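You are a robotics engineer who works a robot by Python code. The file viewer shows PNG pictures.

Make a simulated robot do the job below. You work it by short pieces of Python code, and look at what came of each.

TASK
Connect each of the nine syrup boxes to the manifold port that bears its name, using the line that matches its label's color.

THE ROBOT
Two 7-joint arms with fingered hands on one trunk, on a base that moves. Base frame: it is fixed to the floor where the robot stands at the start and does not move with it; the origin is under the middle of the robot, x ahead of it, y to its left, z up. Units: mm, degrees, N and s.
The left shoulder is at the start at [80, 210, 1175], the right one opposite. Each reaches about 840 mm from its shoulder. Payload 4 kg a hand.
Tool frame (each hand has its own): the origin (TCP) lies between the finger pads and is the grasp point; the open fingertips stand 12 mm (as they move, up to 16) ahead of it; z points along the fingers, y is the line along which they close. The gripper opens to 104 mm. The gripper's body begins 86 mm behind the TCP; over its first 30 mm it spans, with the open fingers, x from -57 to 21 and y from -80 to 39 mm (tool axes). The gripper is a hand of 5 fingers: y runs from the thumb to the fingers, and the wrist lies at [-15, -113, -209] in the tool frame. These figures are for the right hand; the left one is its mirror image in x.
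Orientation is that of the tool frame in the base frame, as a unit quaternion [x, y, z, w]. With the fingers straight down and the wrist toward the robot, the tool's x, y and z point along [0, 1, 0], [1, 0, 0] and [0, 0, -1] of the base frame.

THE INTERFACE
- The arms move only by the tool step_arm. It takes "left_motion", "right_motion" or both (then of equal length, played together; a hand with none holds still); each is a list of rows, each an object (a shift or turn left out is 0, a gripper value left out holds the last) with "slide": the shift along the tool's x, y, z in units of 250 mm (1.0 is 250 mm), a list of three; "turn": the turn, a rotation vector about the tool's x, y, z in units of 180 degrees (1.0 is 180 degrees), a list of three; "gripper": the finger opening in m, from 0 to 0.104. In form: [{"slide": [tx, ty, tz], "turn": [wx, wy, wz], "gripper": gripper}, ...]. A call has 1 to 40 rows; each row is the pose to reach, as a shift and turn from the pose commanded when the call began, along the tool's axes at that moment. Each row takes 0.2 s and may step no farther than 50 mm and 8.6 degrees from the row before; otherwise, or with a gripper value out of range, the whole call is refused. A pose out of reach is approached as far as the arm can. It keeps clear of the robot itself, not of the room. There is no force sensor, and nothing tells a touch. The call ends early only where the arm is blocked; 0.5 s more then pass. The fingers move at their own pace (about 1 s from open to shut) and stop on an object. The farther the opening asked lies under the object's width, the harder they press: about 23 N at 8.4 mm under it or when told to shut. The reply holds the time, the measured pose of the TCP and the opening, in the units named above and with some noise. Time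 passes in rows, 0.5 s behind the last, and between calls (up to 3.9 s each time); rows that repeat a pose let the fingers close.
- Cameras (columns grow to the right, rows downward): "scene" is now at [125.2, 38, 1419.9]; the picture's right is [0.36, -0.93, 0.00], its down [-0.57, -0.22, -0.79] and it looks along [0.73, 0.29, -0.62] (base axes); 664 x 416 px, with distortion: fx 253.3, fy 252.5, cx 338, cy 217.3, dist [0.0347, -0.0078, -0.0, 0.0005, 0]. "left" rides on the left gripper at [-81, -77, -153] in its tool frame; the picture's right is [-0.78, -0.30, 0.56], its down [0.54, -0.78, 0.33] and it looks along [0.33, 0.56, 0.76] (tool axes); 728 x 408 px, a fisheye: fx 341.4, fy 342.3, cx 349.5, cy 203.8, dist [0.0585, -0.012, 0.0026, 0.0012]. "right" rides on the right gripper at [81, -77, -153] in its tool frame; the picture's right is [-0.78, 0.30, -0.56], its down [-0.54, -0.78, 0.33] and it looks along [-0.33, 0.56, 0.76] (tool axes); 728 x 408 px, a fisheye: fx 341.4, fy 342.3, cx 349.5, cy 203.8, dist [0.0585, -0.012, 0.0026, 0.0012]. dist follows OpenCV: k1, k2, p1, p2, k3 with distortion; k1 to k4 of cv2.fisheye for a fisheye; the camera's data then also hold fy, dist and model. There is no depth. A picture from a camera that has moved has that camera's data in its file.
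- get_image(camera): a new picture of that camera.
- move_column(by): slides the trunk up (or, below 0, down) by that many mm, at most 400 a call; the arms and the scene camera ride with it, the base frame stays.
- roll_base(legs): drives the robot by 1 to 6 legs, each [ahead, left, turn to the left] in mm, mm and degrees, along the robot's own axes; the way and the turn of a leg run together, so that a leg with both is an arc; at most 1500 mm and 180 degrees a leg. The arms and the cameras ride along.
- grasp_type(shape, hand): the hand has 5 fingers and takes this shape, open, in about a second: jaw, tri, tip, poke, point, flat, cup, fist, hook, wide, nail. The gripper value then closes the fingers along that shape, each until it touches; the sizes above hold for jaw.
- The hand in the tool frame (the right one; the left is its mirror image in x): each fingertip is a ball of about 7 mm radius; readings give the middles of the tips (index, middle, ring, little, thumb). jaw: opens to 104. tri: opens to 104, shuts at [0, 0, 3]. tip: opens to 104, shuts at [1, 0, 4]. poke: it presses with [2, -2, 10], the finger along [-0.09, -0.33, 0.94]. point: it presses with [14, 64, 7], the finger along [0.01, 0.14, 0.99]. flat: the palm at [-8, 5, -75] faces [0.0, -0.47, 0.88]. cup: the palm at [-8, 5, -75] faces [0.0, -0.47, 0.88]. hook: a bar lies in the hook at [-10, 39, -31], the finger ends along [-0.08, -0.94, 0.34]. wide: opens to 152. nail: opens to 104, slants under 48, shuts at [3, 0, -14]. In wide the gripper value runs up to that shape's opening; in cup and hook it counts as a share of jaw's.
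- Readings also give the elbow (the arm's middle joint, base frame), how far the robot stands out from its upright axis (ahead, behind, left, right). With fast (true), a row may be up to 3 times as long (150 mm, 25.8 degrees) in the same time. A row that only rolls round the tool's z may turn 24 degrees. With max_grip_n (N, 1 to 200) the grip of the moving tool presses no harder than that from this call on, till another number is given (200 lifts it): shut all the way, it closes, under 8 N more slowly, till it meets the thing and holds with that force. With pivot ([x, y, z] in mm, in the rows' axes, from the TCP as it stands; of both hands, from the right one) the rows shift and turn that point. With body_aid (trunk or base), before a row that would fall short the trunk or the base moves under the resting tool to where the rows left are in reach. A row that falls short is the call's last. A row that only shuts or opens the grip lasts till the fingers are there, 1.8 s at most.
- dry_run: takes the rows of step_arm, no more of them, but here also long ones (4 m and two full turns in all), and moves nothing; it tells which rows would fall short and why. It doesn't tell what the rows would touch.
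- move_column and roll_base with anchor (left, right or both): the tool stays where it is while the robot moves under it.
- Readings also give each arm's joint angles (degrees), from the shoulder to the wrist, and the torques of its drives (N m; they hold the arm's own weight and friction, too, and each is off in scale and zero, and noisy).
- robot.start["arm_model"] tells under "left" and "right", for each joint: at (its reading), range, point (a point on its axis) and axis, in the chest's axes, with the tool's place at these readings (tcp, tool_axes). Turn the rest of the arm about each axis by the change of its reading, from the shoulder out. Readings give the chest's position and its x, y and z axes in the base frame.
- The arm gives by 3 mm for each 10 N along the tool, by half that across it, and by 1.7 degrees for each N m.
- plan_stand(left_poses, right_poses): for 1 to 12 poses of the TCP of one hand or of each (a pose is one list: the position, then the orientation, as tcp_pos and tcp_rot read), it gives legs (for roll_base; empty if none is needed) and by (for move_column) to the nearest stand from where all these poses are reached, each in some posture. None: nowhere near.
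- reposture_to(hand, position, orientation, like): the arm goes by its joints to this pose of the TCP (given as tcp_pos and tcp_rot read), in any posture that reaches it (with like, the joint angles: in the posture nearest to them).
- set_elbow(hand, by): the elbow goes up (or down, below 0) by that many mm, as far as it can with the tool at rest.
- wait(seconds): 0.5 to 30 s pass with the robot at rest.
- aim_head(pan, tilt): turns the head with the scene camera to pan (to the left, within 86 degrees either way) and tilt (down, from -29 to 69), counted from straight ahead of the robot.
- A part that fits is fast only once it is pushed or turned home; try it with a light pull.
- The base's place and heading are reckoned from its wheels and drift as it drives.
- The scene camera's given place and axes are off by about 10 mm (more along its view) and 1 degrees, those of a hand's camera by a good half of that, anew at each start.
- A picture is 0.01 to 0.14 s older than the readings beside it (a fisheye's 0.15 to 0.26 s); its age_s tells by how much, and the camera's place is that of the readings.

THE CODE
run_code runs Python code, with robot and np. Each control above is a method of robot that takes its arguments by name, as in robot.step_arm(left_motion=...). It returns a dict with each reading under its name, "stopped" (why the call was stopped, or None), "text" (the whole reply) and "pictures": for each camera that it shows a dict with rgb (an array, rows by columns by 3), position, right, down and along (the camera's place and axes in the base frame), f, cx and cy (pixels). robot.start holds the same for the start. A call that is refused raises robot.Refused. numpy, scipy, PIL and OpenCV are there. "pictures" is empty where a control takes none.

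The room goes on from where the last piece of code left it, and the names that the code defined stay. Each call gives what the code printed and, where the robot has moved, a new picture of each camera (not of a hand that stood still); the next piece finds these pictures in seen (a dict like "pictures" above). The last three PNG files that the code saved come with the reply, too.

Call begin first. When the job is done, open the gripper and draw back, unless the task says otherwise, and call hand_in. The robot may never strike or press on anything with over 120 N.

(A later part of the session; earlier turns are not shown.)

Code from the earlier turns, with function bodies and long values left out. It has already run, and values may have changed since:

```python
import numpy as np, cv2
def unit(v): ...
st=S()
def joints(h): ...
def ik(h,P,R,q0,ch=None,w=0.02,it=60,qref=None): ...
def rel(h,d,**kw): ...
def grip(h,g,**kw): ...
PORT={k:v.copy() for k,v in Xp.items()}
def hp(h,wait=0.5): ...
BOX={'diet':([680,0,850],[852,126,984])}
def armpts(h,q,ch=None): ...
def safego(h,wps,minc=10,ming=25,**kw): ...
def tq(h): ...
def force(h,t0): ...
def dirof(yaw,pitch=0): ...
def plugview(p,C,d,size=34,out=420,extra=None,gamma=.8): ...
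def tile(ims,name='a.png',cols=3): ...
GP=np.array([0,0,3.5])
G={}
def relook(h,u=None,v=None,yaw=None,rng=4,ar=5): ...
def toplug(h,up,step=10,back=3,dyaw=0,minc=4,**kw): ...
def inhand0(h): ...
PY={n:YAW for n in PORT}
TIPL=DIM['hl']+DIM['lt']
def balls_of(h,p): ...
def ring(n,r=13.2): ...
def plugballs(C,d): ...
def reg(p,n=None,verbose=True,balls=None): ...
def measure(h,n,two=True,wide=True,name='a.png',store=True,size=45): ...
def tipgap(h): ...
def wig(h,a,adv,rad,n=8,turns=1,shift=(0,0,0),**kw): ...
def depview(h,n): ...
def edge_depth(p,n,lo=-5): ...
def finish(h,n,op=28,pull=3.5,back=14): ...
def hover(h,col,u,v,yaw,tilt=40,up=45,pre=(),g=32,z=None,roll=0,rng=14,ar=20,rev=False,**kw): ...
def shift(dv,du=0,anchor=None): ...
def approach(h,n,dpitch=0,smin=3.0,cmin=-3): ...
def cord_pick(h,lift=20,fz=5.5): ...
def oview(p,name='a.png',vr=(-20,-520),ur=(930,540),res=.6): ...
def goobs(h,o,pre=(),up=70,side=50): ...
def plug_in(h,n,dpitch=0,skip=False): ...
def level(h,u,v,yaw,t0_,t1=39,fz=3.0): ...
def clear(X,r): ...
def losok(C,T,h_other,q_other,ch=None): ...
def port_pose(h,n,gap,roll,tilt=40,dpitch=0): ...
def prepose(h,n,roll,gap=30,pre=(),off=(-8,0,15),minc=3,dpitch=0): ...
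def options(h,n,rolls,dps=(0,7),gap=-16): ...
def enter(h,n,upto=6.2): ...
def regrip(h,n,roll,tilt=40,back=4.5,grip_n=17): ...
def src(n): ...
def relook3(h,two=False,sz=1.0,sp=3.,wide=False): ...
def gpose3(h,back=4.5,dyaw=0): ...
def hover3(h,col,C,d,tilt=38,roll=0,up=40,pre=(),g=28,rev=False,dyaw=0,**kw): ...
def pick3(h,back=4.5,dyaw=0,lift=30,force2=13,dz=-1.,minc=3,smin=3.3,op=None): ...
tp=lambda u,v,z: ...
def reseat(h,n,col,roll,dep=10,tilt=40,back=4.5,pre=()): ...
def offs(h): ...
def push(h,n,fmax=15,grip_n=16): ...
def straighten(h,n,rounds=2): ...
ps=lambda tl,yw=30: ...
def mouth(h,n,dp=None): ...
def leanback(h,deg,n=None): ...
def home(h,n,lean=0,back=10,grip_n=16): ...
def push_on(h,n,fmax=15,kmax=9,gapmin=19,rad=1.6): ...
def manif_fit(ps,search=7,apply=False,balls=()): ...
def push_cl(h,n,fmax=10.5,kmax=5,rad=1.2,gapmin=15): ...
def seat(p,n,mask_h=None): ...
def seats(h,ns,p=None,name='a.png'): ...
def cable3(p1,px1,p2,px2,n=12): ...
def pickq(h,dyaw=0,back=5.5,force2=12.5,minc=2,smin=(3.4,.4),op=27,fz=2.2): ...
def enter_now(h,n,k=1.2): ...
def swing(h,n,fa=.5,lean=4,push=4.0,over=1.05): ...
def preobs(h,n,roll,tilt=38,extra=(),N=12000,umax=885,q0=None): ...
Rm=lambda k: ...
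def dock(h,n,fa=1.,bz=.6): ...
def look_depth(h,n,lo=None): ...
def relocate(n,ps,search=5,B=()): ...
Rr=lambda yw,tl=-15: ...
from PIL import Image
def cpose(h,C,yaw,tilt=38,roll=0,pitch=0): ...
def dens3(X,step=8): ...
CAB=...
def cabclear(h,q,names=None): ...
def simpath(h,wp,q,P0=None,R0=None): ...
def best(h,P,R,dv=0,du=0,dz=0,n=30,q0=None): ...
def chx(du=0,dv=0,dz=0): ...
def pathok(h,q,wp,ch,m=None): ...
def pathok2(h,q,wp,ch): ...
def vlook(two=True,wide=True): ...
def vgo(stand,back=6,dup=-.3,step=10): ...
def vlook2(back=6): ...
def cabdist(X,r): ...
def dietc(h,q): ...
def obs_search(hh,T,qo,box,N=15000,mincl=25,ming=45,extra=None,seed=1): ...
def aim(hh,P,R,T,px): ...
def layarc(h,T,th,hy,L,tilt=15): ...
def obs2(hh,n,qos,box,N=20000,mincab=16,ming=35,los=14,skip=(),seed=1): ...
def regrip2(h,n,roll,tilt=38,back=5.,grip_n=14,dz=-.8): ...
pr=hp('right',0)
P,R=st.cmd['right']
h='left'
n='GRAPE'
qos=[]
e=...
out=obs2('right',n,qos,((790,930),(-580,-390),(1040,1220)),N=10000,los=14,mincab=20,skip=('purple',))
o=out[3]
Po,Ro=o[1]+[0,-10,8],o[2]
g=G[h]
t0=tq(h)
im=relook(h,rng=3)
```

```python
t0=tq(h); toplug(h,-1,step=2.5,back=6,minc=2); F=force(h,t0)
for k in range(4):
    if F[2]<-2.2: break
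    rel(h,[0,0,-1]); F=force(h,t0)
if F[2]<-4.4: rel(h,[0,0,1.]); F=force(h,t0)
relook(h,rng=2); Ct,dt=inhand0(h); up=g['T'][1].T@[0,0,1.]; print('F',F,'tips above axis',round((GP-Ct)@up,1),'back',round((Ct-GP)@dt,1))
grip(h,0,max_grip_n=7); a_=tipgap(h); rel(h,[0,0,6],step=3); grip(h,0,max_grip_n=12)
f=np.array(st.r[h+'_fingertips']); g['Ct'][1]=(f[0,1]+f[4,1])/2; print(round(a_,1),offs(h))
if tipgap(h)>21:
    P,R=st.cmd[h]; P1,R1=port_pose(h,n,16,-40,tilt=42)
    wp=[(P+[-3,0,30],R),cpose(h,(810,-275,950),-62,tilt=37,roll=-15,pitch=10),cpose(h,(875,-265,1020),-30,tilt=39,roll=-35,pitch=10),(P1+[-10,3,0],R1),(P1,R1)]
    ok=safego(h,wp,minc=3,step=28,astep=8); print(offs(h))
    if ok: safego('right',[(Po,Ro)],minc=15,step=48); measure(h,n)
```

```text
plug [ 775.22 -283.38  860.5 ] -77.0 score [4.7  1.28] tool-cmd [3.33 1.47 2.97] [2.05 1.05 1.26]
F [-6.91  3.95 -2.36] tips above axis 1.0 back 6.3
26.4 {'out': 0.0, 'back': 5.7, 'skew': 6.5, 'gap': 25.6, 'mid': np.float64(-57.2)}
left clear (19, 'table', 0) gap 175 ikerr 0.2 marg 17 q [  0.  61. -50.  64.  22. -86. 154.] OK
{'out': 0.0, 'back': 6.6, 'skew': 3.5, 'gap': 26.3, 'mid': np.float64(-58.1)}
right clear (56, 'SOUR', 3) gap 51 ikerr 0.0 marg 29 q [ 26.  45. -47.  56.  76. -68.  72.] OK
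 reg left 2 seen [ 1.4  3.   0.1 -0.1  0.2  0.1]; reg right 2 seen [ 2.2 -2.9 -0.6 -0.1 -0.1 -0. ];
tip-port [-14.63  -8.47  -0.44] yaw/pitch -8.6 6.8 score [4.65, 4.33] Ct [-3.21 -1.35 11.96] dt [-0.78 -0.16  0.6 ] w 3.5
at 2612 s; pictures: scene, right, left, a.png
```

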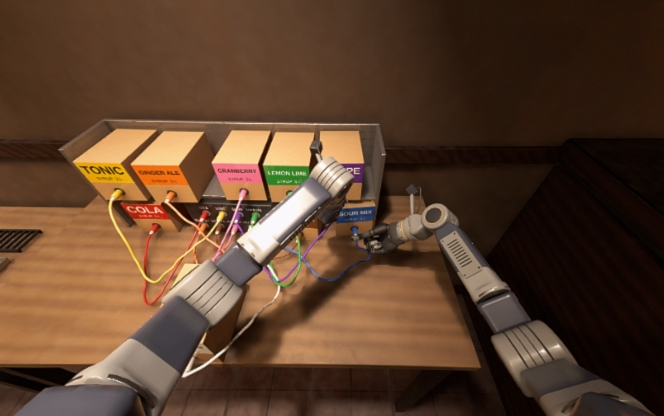

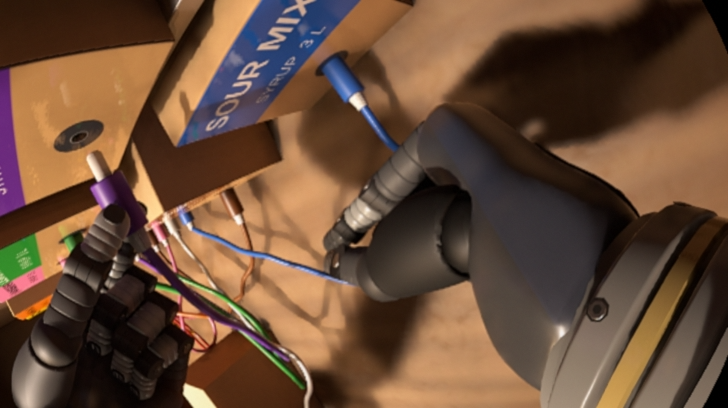

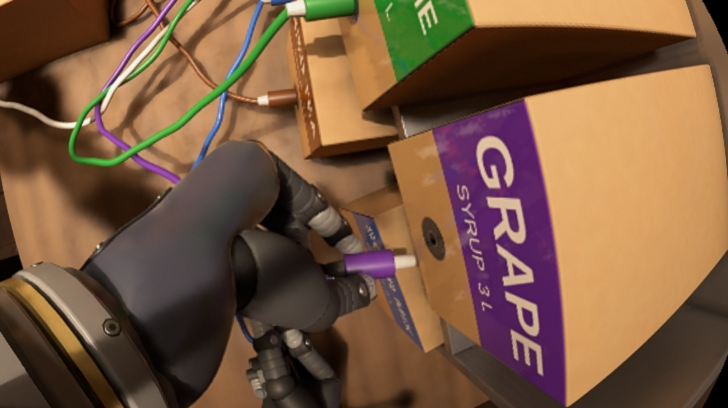

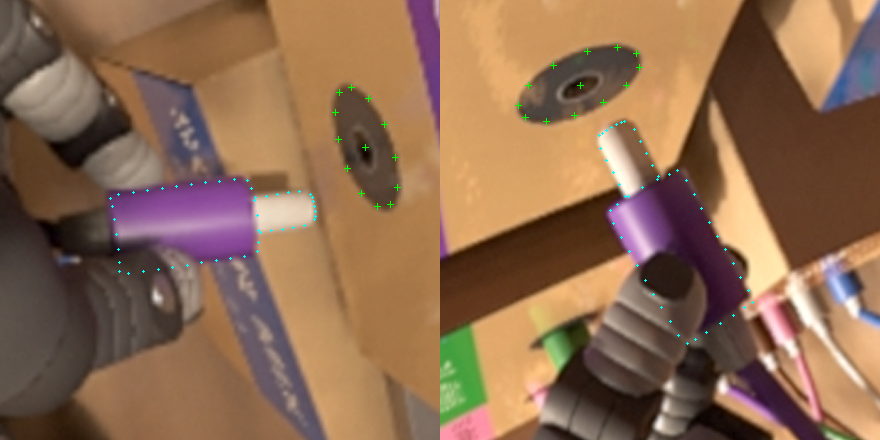

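```python
print(src('dock'))
print(src('home'))
```

```text
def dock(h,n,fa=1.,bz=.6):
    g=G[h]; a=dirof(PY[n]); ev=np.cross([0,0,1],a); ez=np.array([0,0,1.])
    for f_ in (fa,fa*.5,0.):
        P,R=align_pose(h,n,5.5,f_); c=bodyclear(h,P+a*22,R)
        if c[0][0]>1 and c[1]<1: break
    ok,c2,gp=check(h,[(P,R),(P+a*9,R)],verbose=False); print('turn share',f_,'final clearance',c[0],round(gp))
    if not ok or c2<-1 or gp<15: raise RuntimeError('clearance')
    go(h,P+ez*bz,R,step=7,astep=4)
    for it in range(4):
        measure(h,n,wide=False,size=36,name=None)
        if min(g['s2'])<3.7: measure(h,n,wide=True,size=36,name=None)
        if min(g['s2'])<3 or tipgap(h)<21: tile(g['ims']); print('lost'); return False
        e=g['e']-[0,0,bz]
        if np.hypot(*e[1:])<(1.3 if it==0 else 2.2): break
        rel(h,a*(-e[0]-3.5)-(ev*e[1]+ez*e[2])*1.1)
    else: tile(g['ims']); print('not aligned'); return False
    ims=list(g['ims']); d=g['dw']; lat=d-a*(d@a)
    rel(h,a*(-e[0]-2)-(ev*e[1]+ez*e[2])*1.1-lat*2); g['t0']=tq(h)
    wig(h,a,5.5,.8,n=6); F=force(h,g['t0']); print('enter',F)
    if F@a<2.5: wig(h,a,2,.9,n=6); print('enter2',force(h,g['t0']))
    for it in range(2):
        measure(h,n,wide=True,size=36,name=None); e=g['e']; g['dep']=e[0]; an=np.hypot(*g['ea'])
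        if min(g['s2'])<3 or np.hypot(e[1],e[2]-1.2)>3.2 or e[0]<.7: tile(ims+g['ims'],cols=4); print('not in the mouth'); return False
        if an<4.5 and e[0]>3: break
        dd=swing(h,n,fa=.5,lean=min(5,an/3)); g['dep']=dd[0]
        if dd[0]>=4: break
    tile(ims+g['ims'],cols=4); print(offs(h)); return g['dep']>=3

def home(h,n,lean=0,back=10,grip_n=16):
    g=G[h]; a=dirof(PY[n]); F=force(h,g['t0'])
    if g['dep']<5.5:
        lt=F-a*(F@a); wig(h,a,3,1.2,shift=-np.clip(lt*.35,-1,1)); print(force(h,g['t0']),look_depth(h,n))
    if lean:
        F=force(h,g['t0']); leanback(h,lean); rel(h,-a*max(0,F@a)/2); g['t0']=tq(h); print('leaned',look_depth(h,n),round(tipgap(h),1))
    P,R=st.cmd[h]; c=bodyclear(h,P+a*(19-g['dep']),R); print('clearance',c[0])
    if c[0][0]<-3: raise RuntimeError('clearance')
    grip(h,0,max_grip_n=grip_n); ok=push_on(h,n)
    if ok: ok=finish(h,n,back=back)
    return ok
at 2612 s; pictures: none, as the robot has not moved
```

```python
h='left'; n='GRAPE'; g=G[h]
ok=dock(h,n); print(ok)
```

```text
turn share 1.0 final clearance (19.756140527621028, 'GRAPE', 0) 56
 reg left 1 seen [ 0.7  3.1 -0.4 -0.1  0.   0. ]; reg right 2 seen [ 2.7 -2.  -1.6  0.1  0.1  0.1];
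tip-port [-5.68  0.03  2.67] yaw/pitch -2.1 1.9 score [4.4, 4.14] Ct [-2.96 -0.4  12.7 ] dt [-0.78 -0.21  0.59] w 4.6
 reg left 1 seen [-0.1  3.4 -0.3 -0.1 -0.   0. ]; reg right 2 seen [ 2.6 -2.  -1.5  0.1  0.1  0.1];
tip-port [-2.68  0.25 -0.07] yaw/pitch -2.4 1.9 score [4.47, 4.17] Ct [-3.48 -0.97 11.19] dt [-0.78 -0.21  0.6 ] w 4.6
enter [ 0.92 -1.55  1.38]
enter2 [ 2.04 -1.34  1.34]
reg: no ports
 reg right 1 seen [ 1.  -2.7  0.5  0.1  0.   0.1];
tip-port [ 3.41  5.17 -0.55] yaw/pitch 2.1 3.6 score [4.11, 3.5] Ct [-2.43 -1.15 13.02] dt [-0.82 -0.17  0.54] w 3.7
not in the mouth
False
at 2626 s; pictures: scene, left, a.png
```

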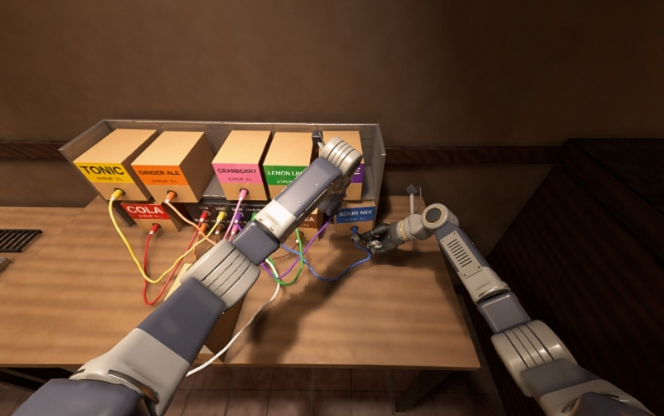

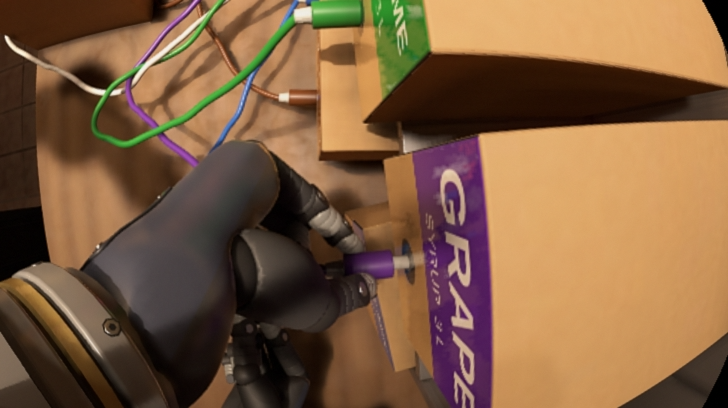

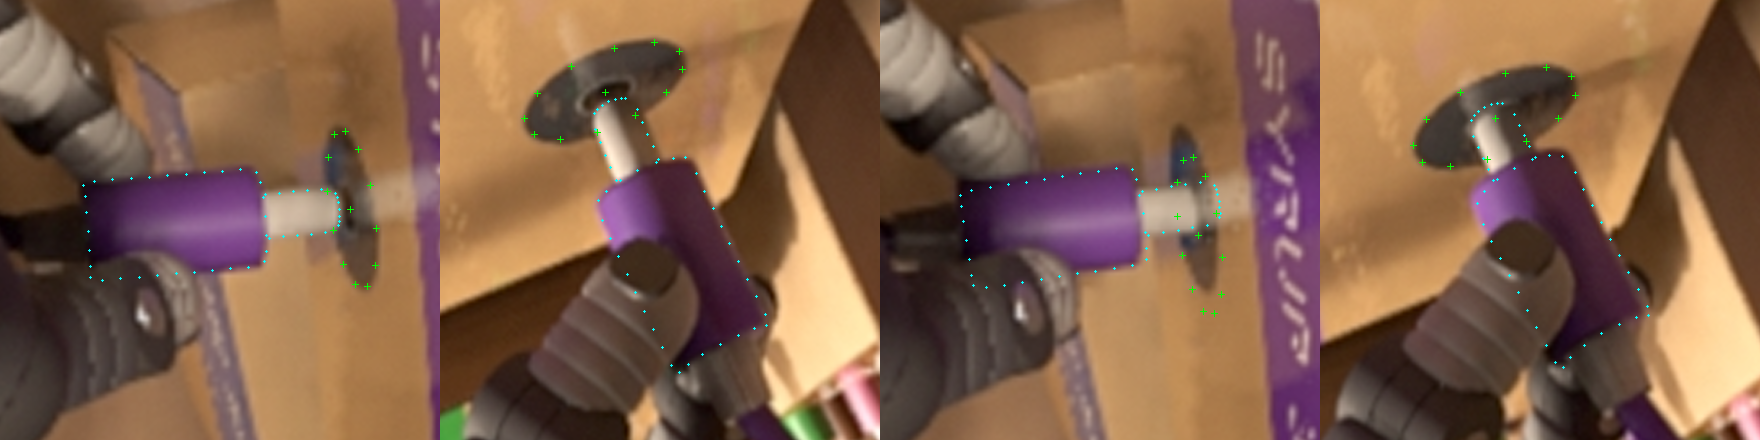

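```python
print(src('measure')); print(src('push_on')); print(src('finish')); print(src('look_depth')); print(src('wig'))
```

```text
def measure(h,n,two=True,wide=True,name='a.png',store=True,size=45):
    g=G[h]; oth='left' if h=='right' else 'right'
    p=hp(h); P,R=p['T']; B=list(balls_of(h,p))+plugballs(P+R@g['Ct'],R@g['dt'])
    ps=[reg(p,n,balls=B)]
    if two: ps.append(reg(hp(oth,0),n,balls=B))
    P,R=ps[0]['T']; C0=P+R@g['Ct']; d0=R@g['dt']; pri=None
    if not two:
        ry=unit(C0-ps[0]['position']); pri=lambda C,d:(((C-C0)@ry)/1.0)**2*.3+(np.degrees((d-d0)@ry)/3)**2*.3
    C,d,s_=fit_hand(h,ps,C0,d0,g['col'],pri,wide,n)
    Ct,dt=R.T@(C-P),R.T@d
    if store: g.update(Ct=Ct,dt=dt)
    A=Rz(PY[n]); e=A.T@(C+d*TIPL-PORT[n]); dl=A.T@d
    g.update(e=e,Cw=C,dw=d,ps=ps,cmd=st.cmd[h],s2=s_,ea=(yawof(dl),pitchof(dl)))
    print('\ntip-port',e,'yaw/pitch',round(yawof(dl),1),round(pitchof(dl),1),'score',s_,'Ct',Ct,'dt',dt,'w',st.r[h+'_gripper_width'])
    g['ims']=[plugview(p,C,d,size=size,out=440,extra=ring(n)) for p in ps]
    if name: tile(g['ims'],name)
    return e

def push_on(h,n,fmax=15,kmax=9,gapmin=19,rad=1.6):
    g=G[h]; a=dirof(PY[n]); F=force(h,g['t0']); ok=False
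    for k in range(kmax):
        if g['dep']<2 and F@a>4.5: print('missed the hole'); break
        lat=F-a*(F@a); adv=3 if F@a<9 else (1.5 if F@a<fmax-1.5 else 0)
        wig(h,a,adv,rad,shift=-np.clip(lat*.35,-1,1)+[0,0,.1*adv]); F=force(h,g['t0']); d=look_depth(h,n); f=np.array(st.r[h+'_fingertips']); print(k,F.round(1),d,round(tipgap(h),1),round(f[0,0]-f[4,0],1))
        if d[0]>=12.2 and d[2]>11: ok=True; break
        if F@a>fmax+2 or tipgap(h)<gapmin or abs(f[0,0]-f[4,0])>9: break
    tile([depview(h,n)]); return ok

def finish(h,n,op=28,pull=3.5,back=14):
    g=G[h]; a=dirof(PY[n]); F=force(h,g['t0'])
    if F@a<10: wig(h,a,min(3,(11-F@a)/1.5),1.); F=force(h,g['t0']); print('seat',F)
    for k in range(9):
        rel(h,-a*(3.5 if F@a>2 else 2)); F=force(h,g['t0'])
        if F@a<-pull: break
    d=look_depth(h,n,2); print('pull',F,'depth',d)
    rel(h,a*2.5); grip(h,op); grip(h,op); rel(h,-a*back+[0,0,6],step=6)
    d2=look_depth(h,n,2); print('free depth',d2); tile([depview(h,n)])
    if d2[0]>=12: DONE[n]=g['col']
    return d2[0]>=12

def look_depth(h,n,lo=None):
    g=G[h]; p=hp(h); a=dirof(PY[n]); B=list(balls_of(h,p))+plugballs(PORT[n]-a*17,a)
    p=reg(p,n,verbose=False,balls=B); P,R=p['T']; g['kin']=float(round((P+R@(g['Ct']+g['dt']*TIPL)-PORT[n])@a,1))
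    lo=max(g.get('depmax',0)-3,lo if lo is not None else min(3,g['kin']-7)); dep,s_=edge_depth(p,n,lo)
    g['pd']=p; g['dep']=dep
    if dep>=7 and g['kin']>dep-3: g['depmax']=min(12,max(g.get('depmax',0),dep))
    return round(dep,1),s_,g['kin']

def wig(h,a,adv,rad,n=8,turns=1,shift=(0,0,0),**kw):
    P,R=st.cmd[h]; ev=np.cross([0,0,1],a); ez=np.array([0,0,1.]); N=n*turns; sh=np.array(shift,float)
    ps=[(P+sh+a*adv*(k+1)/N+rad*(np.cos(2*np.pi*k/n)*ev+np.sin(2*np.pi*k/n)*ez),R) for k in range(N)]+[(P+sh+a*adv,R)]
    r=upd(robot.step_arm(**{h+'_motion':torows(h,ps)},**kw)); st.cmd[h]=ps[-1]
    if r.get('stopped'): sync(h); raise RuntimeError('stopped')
at 2626 s; pictures: none, as the robot has not moved
```

```python
a=dirof(PY[n])
g['Ct']=np.array([-3.2,-0.8,12.0]); g['dt']=unit(np.array([-0.78,-0.21,0.595]))
F=force(h,g['t0']); print(F,tipgap(h),offs(h))
lt=F-a*(F@a); wig(h,a,3,1.2,shift=-np.clip(lt*.35,-1,1)); print(force(h,g['t0']),look_depth(h,n),tipgap(h),offs(h))
tile([depview(h,n)])
```

```text
[ 2.16 -1.13  1.01] 24.216936222404353 {'out': 4.0, 'back': 7.1, 'skew': -6.6, 'gap': 24.2, 'mid': np.float64(-58.1)}
reg: no ports
[ 1.64 -1.52  1.07] (5.0, 38.3, 6.0) 24.216936222404353 {'out': 4.0, 'back': 7.1, 'skew': -6.6, 'gap': 24.2, 'mid': np.float64(-58.1)}
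at 2629 s; pictures: scene, a.png
```

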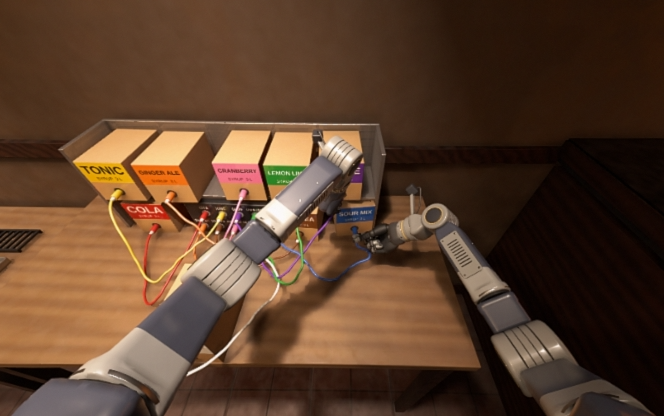

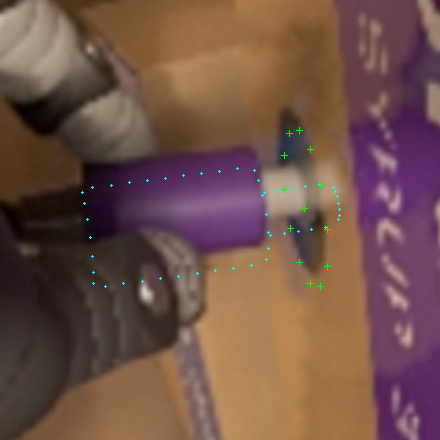

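```python
F=force(h,g['t0'])
ims=[]
for k in range(5):
    lat=F-a*(F@a); adv=3 if F@a<7 else (1.5 if F@a<11 else 0)
    wig(h,a,adv,1.3,shift=-np.clip(lat*.35,-1,1)+[0,0,.1*adv]); F=force(h,g['t0']); d=look_depth(h,n); f=np.array(st.r[h+'_fingertips']); print(k,F.round(1),d,round(tipgap(h),1),round(f[0,0]-f[4,0],1))
    ims.append(depview(h,n))
    if d[0]>=12.2 or F@a>12 or tipgap(h)<21: break
tile(ims[-4:],cols=4)
```

```text
reg: no ports
0 [ 7.2 -0.7  0.5] (5.8, 37.4, 8.0) 24.2 -2.2
reg: no ports
1 [ 8.7 -0.5  1.2] (7.0, 34.3, 9.5) 24.9 -1.9
reg: no ports
2 [ 9.  -0.4  1.2] (7.0, 32.5, 10.2) 24.9 -1.9
reg: no ports
3 [ 9.  -0.4  1. ] (7.5, 34.3, 10.6) 24.9 -1.9
reg: no ports
4 [11.8 -0.8 -0.3] (8.8, 29.4, 12.6) 24.9 -1.9
at 2645 s; pictures: scene, left, a.png
```

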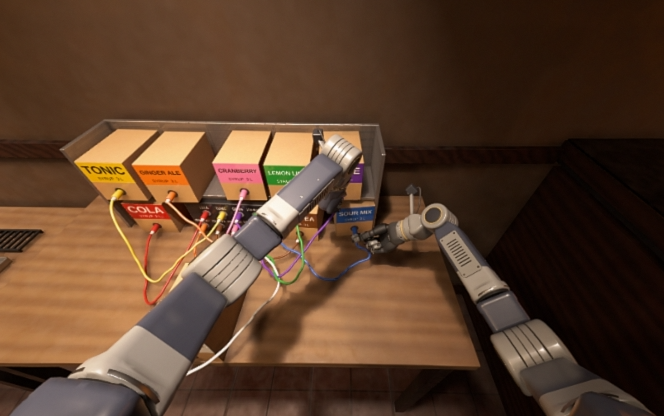

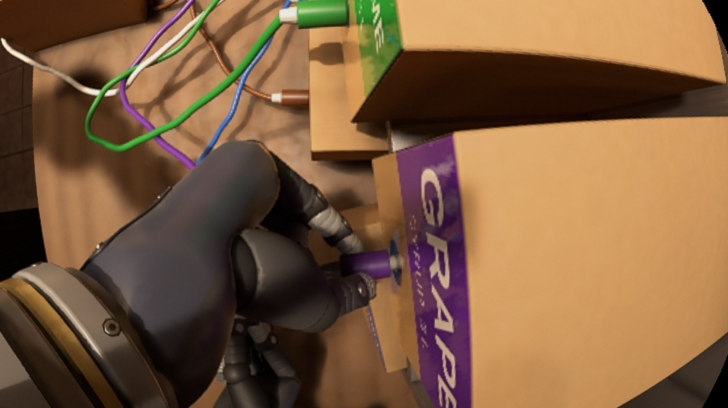

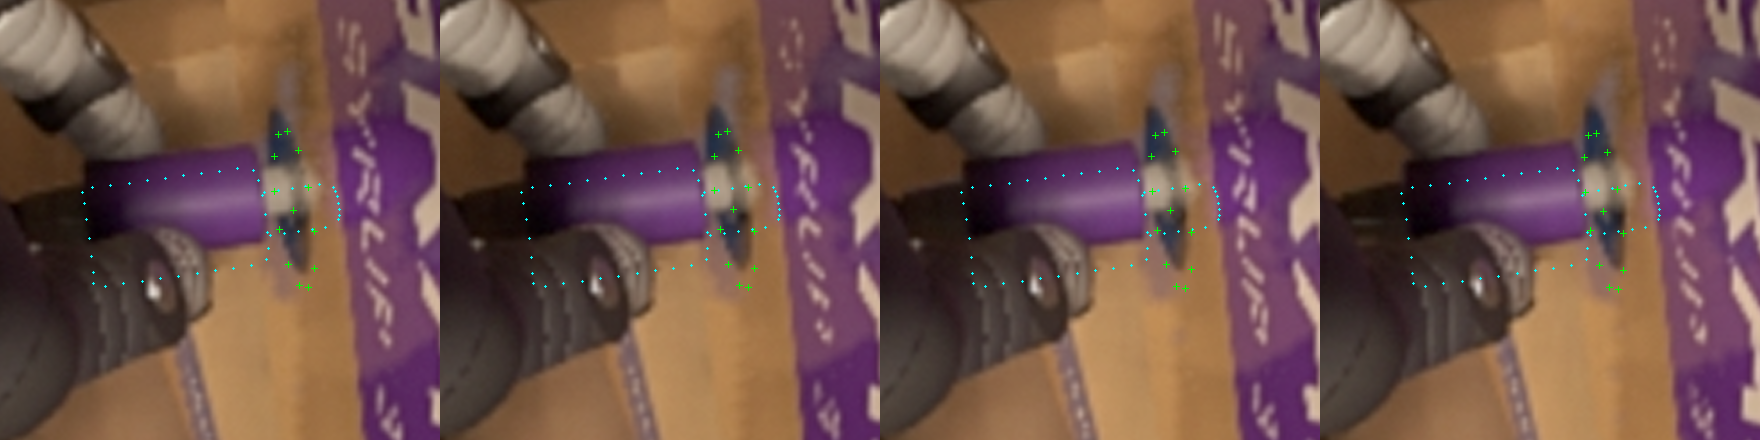

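```python
ims=[]
for k in range(5):
    lat=F-a*(F@a); adv=2.5 if F@a<8 else (1.2 if F@a<12.5 else 0)
    wig(h,a,adv,1.3,shift=-np.clip(lat*.35,-1,1)); F=force(h,g['t0']); d=look_depth(h,n); f=np.array(st.r[h+'_fingertips']); print(k,F.round(1),d,round(tipgap(h),1),round(f[0,0]-f[4,0],1))
    ims.append(depview(h,n))
    if d[0]>=11.5 or F@a>14 or tipgap(h)<21: break
po=hp('right',0); po=reg(po,n,balls=list(balls_of(h,g['pd']))+plugballs(PORT[n]-a*17,a))
tile(ims[-3:]+[plugview(po,PORT[n]+a*(12.7-TIPL),a,size=36,out=440,extra=ring(n))],cols=4)
```

```text
reg: no ports
0 [13.9 -1.  -1.9] (7.8, 29.3, 11.6) 24.9 -1.9
reg: no ports
1 [11.7 -0.3  0.2] (9.0, 26.9, 11.7) 24.0 -2.8
reg: no ports
2 [10.7  0.1  1.4] (10.5, 21.9, 13.2) 24.6 -3.3
3 [10.6  1.1  0.3] (12.2, 19.5, 15.7) 24.0 -2.9
 reg right 1 seen [ 0.9 -2.1  0.5  0.   0.   0.1];
at 2660 s; pictures: scene, left, a.png
```

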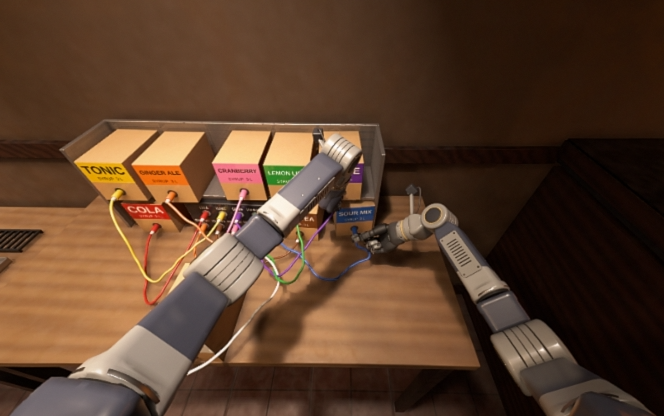

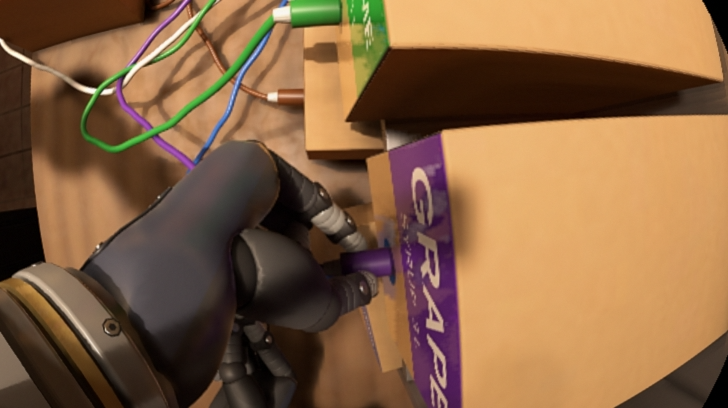

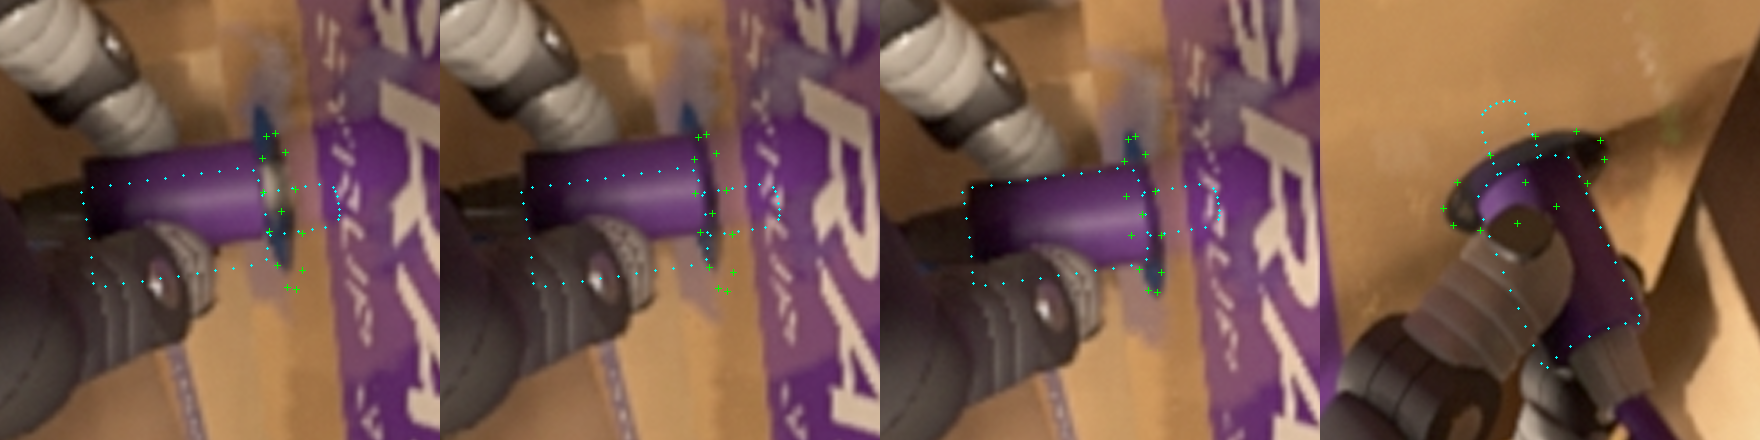

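```python
wig(h,a,1.0,1.1); F=force(h,g['t0']); print(F,look_depth(h,n),tipgap(h))
ok=finish(h,n,back=10); print(ok)
im1=depview(h,n)
po=hp('right',0); po=reg(po,n,balls=list(balls_of(h,g['pd']))+plugballs(PORT[n]-a*17,a))
print(edge_depth(po,n,6))
tile([im1,plugview(po,PORT[n]+a*(12.7-TIPL),a,size=36,out=440,extra=ring(n))],cols=2)
```

```text
reg: no ports
[13.17 -0.02 -0.1 ] (14.0, 24.0, 15.2) 24.259225049452837
reg: no ports
pull [-5.41  2.1  -0.26] depth (12.8, 19.1, 12.4)
free depth (12.2, 23.7, 3.0)
True
 reg right 3 seen [ 2.1 -1.7 -2.4  0.2 -0.1 -0. ];(16.25, 43.3)
at 2674 s; pictures: scene, left, a.png
```

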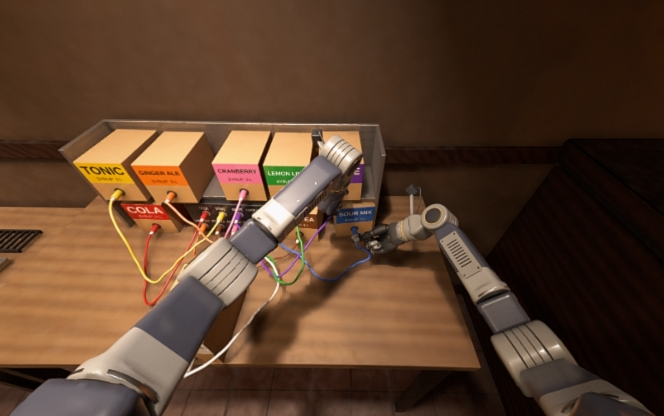

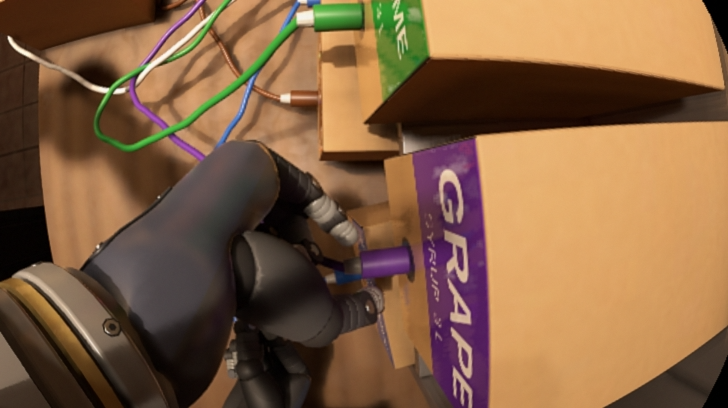

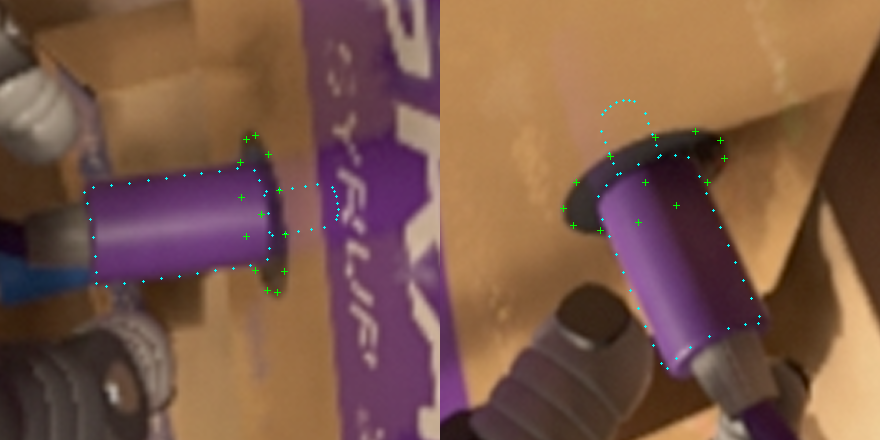

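```python
P,R=st.cmd[h]; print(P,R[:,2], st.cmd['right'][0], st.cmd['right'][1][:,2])
t0=tq(h)
grip(h,45)
rel(h,-R[:,2]*25+[0,0,10],step=10); print(force(h,t0))
rel(h,-R[:,2]*35+[0,0,25],step=15); print(force(h,t0))
print(src('seats')); print(src('safego')); print(src('shift')); print(src('cpose')); print(src('dietc'))
```

```text
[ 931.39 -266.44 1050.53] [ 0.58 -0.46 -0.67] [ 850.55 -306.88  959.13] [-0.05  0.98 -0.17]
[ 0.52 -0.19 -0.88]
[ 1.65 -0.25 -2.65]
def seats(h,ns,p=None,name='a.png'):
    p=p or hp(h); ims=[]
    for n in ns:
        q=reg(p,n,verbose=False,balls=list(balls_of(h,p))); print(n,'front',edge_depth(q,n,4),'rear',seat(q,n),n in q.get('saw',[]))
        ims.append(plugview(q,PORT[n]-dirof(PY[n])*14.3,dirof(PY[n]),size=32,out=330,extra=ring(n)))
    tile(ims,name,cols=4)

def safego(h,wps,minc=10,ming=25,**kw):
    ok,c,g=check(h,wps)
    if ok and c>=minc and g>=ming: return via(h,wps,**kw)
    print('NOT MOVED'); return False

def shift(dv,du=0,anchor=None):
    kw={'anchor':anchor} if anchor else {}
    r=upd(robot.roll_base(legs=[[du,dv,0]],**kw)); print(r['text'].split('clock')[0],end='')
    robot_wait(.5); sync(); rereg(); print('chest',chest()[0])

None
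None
at 2680 s; pictures: scene, left
```

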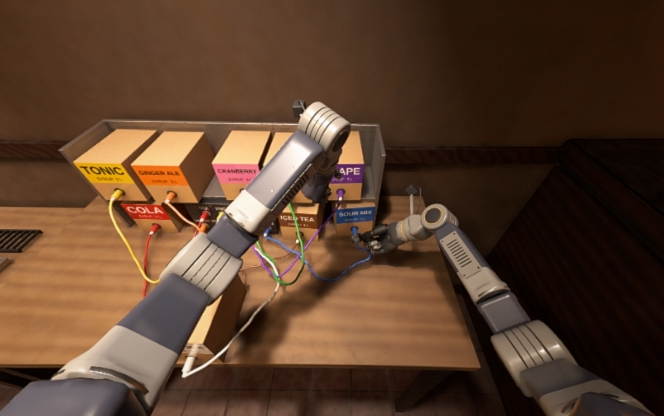

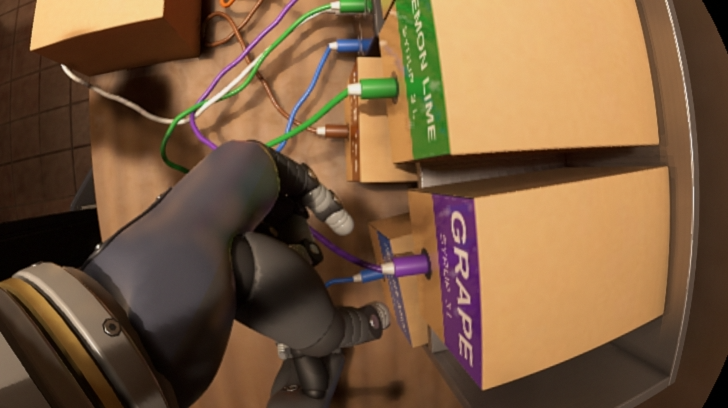

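```python
print(BOX.keys()); print({k:np.round(v,0).tolist() for k,v in BOX.items()} if True else '')
print(CAB.keys())
print(src('simpath')); print(src('check'))
```

```text
dict_keys(['diet'])
{'diet': [[563, 2, 850], [755, 141, 984]]}
dict_keys(['yellow', 'red', 'loop', 'green', 'white', 'blue', 'loop2', 'purple', 'pink'])
None
at 2680 s; pictures: none, as the robot has not moved
```

```python
P,R=st.cmd['left']; t0=tq('left')
safego('left',[(P+[-50,30,50],R)]); print(force('left',t0))
P,R=st.cmd['right']; t0=tq('right')
safego('right',[(P-R[:,2]*50+[-10,0,15],R),(P-R[:,2]*70+[-40,0,90],R)]); print(force('right',t0))
print(st.cmd['left'][0],st.cmd['right'][0],joints('left').round(),joints('right').round())
pr=hp('right'); pl=hp('left',0)
```

```text
left clear (68, 'GRAPE', 1) gap 150 ikerr 0.8 marg 1 q [   9.   76.  -52.   80.   41. -114.  166.] OK
[ 0.42  0.42 -1.61]
right clear (60, 'SOUR', 3) gap 165 ikerr 0.3 marg 31 q [ 40.  48. -47.  74.  77. -84.  82.] OK
[ 0.39  0.08 -0.8 ]
[ 846.47 -208.83 1175.76] [ 814.35 -375.71 1061.29] [   8.   74.  -49.   80.   38. -115.  165.] [ 40.  48. -46.  73.  77. -84.  81.]
at 2686 s; pictures: scene, right, left
```

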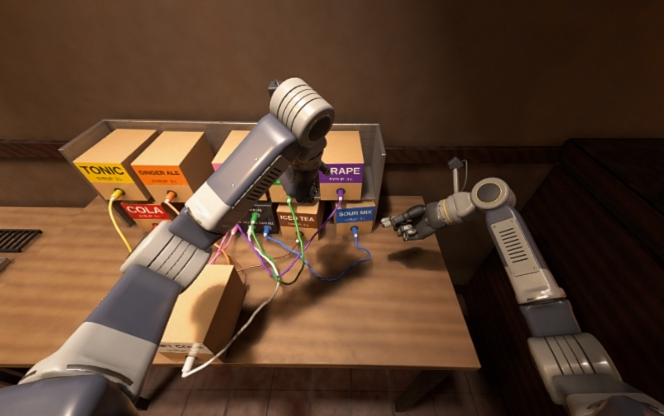

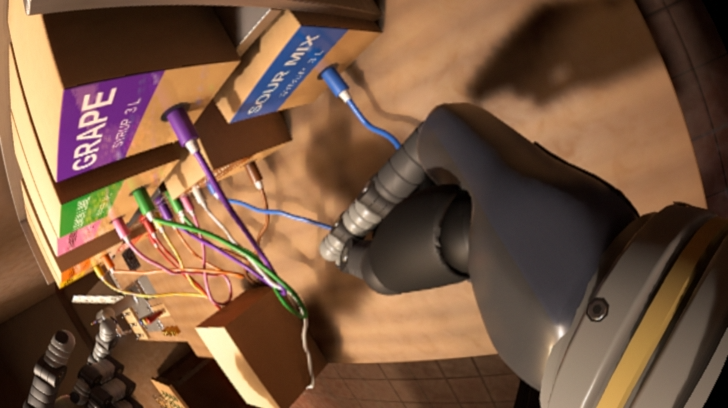

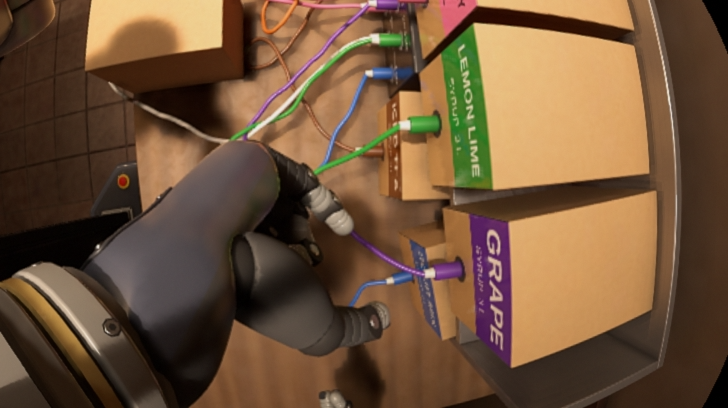

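```python
h='left'
P,R=st.cmd[h]
P1,R1=cpose(h,np.array([800,-60,1180.]),-15,50,-30)
P2,R2=cpose(h,np.array([770,20,1130.]),-5,60,-25)
print(P1,P2)
ok=safego(h,[(P1,R1),(P2,R2)])
pl=hp('left')
```

```text
[ 797.7   -58.22 1181.95] [ 767.04   21.   1131.59]
left clear (106, 'diet', 15) gap 181 ikerr 0.3 marg 1 q [ 65.  50. -75. 125.  12. -96. 149.] OK
at 2691 s; pictures: scene, left
```

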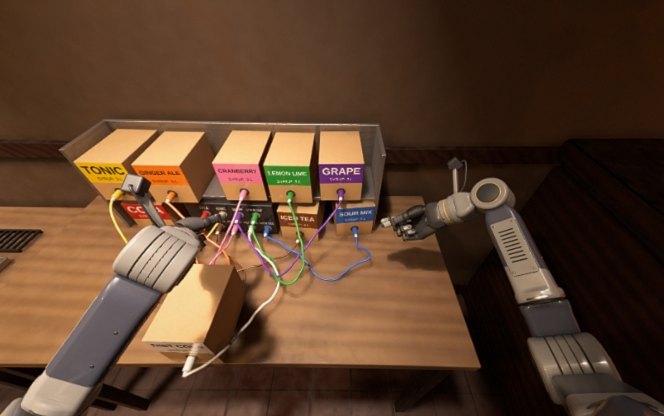

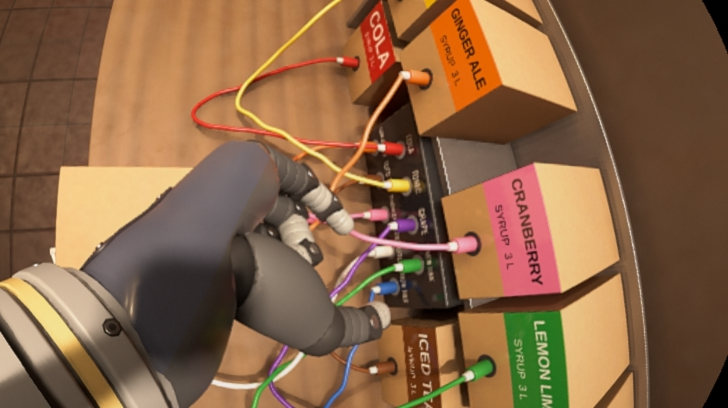

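```python
P3,R3=cpose(h,np.array([800,-70,1110.]),-5,70,-25)
ok=safego(h,[(P3,R3)])
pl=hp('left')
oview(pl,vr=(220,-260),ur=(1000,540),res=0.5)
```

```text
left clear (62, 'diet', 15) gap 261 ikerr 0.0 marg 7 q [ 43.  42. -80. 116. -13. -98. 165.] OK
at 2695 s; pictures: scene, left, a.png
```

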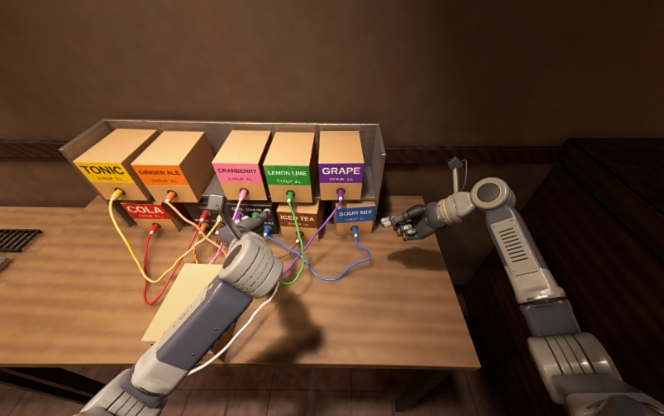

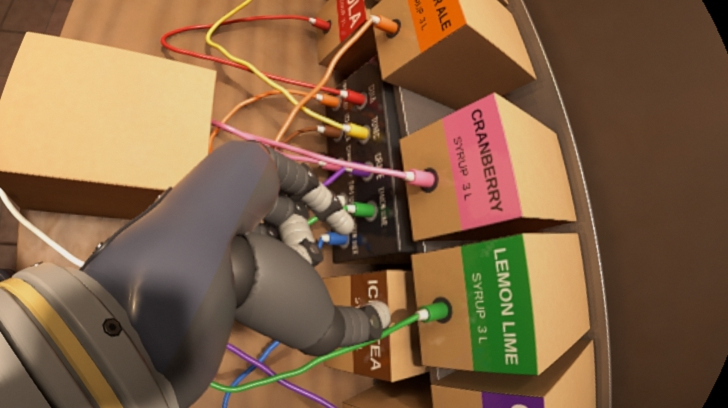

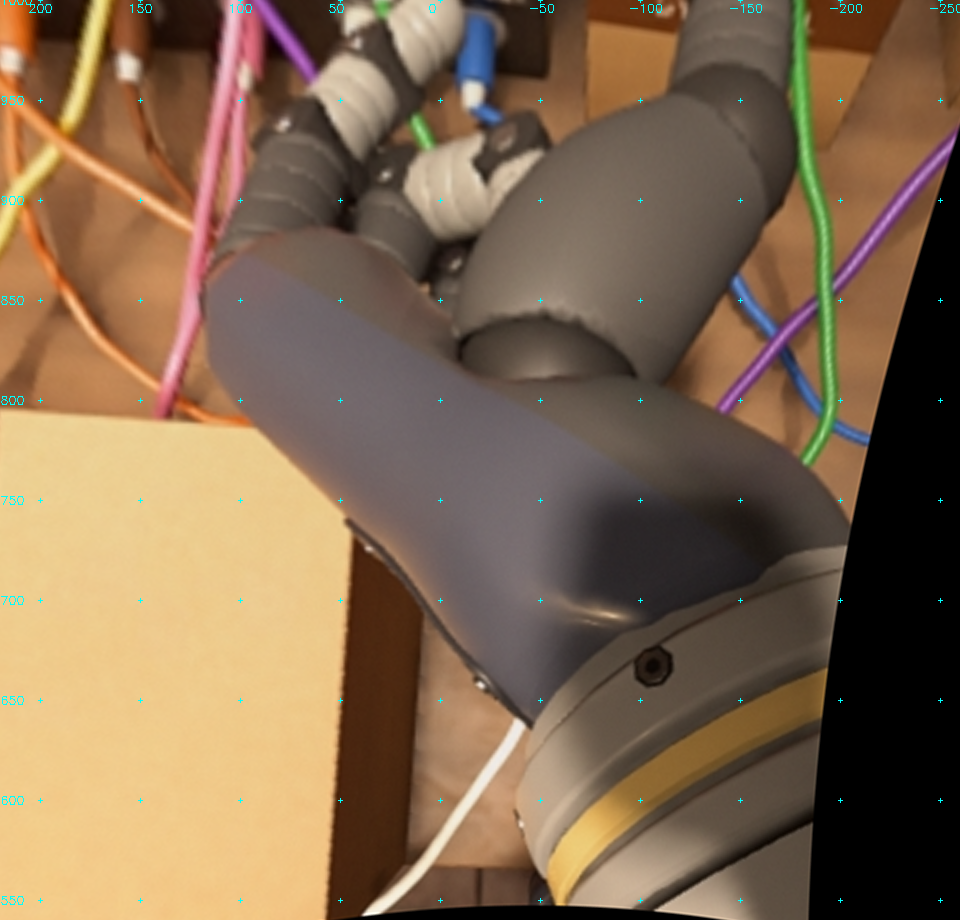

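```python
P3,R3=cpose(h,np.array([830,-150,1130.]),-5,70,-25)
ok=safego(h,[(P3,R3)])
pl=hp('left')
from PIL import Image
im=Image.fromarray(pl['rgb']).crop((120,0,440,260)).resize((1280,1040),Image.LANCZOS); im.save('a.png')
```

```text
left clear (31, 'diet', 15) gap 186 ikerr 0.0 marg 7 q [  16.   45.  -64.  104.  -17. -105.  165.] OK
at 2699 s; pictures: scene, left, a.png
```

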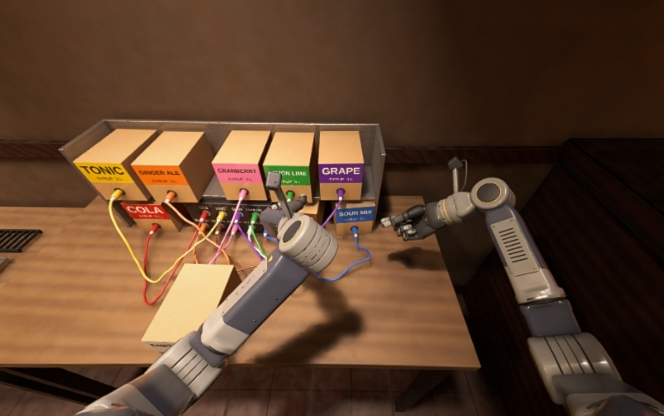

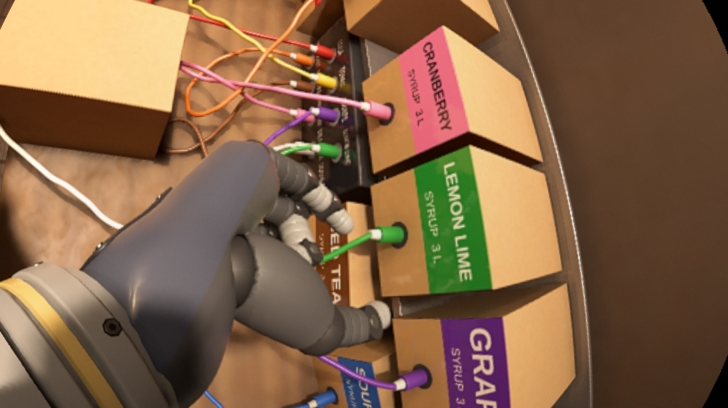

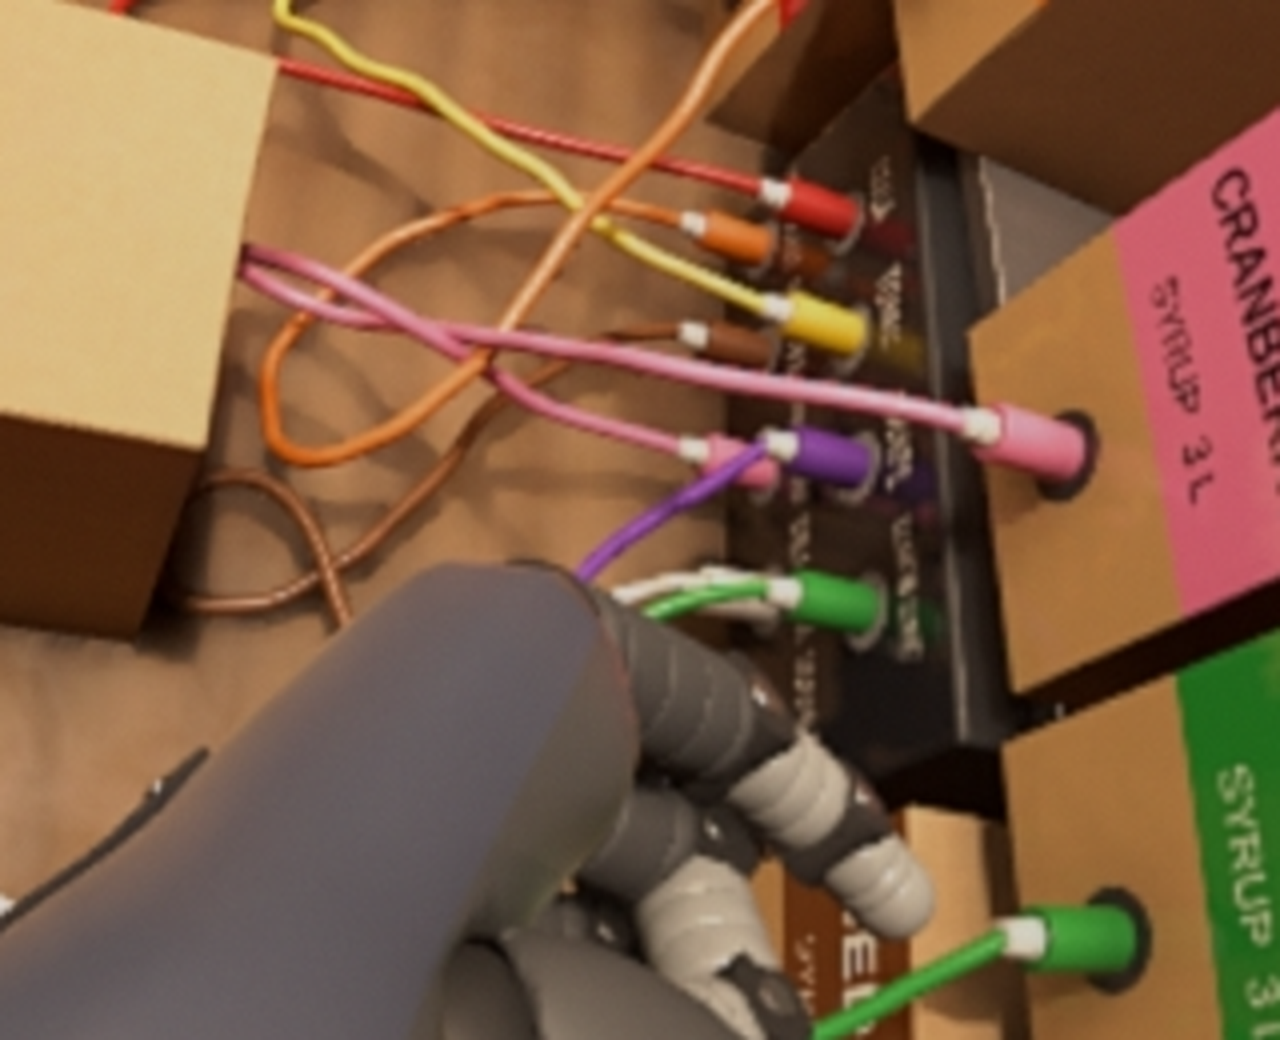

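```python
P3,R3=cpose(h,np.array([840,-90,1200.]),-3,36,-20)
ok=safego(h,[(P3,R3)])
A=armpts('left',joints('left')); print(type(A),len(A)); print(np.round(A[0][:,:3].min(0)),np.round(A[0].max(0)) if True else '')
print(clear(*A))
print(src('rereg'))
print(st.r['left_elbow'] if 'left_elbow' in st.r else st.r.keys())
```

```text
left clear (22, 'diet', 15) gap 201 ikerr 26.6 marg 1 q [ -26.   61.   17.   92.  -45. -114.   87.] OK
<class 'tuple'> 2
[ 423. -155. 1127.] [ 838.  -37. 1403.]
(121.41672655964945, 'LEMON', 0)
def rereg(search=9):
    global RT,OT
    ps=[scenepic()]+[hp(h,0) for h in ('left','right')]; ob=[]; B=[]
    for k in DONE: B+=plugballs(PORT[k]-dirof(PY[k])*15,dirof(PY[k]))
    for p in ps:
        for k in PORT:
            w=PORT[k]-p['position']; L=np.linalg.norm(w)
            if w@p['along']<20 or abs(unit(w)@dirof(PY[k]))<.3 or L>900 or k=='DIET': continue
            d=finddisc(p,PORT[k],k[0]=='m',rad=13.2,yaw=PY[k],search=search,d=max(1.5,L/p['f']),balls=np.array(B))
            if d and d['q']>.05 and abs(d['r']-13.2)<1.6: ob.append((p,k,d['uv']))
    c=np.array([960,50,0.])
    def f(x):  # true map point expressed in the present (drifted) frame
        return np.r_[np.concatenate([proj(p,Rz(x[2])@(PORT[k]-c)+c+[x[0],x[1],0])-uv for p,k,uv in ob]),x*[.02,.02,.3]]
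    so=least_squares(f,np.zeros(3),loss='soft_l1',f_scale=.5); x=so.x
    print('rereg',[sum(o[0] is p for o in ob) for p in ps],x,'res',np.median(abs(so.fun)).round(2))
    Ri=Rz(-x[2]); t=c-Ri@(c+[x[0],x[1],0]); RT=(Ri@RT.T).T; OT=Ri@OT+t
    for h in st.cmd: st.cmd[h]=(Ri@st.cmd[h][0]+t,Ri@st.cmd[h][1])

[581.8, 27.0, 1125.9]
at 2703 s; pictures: scene, left
```

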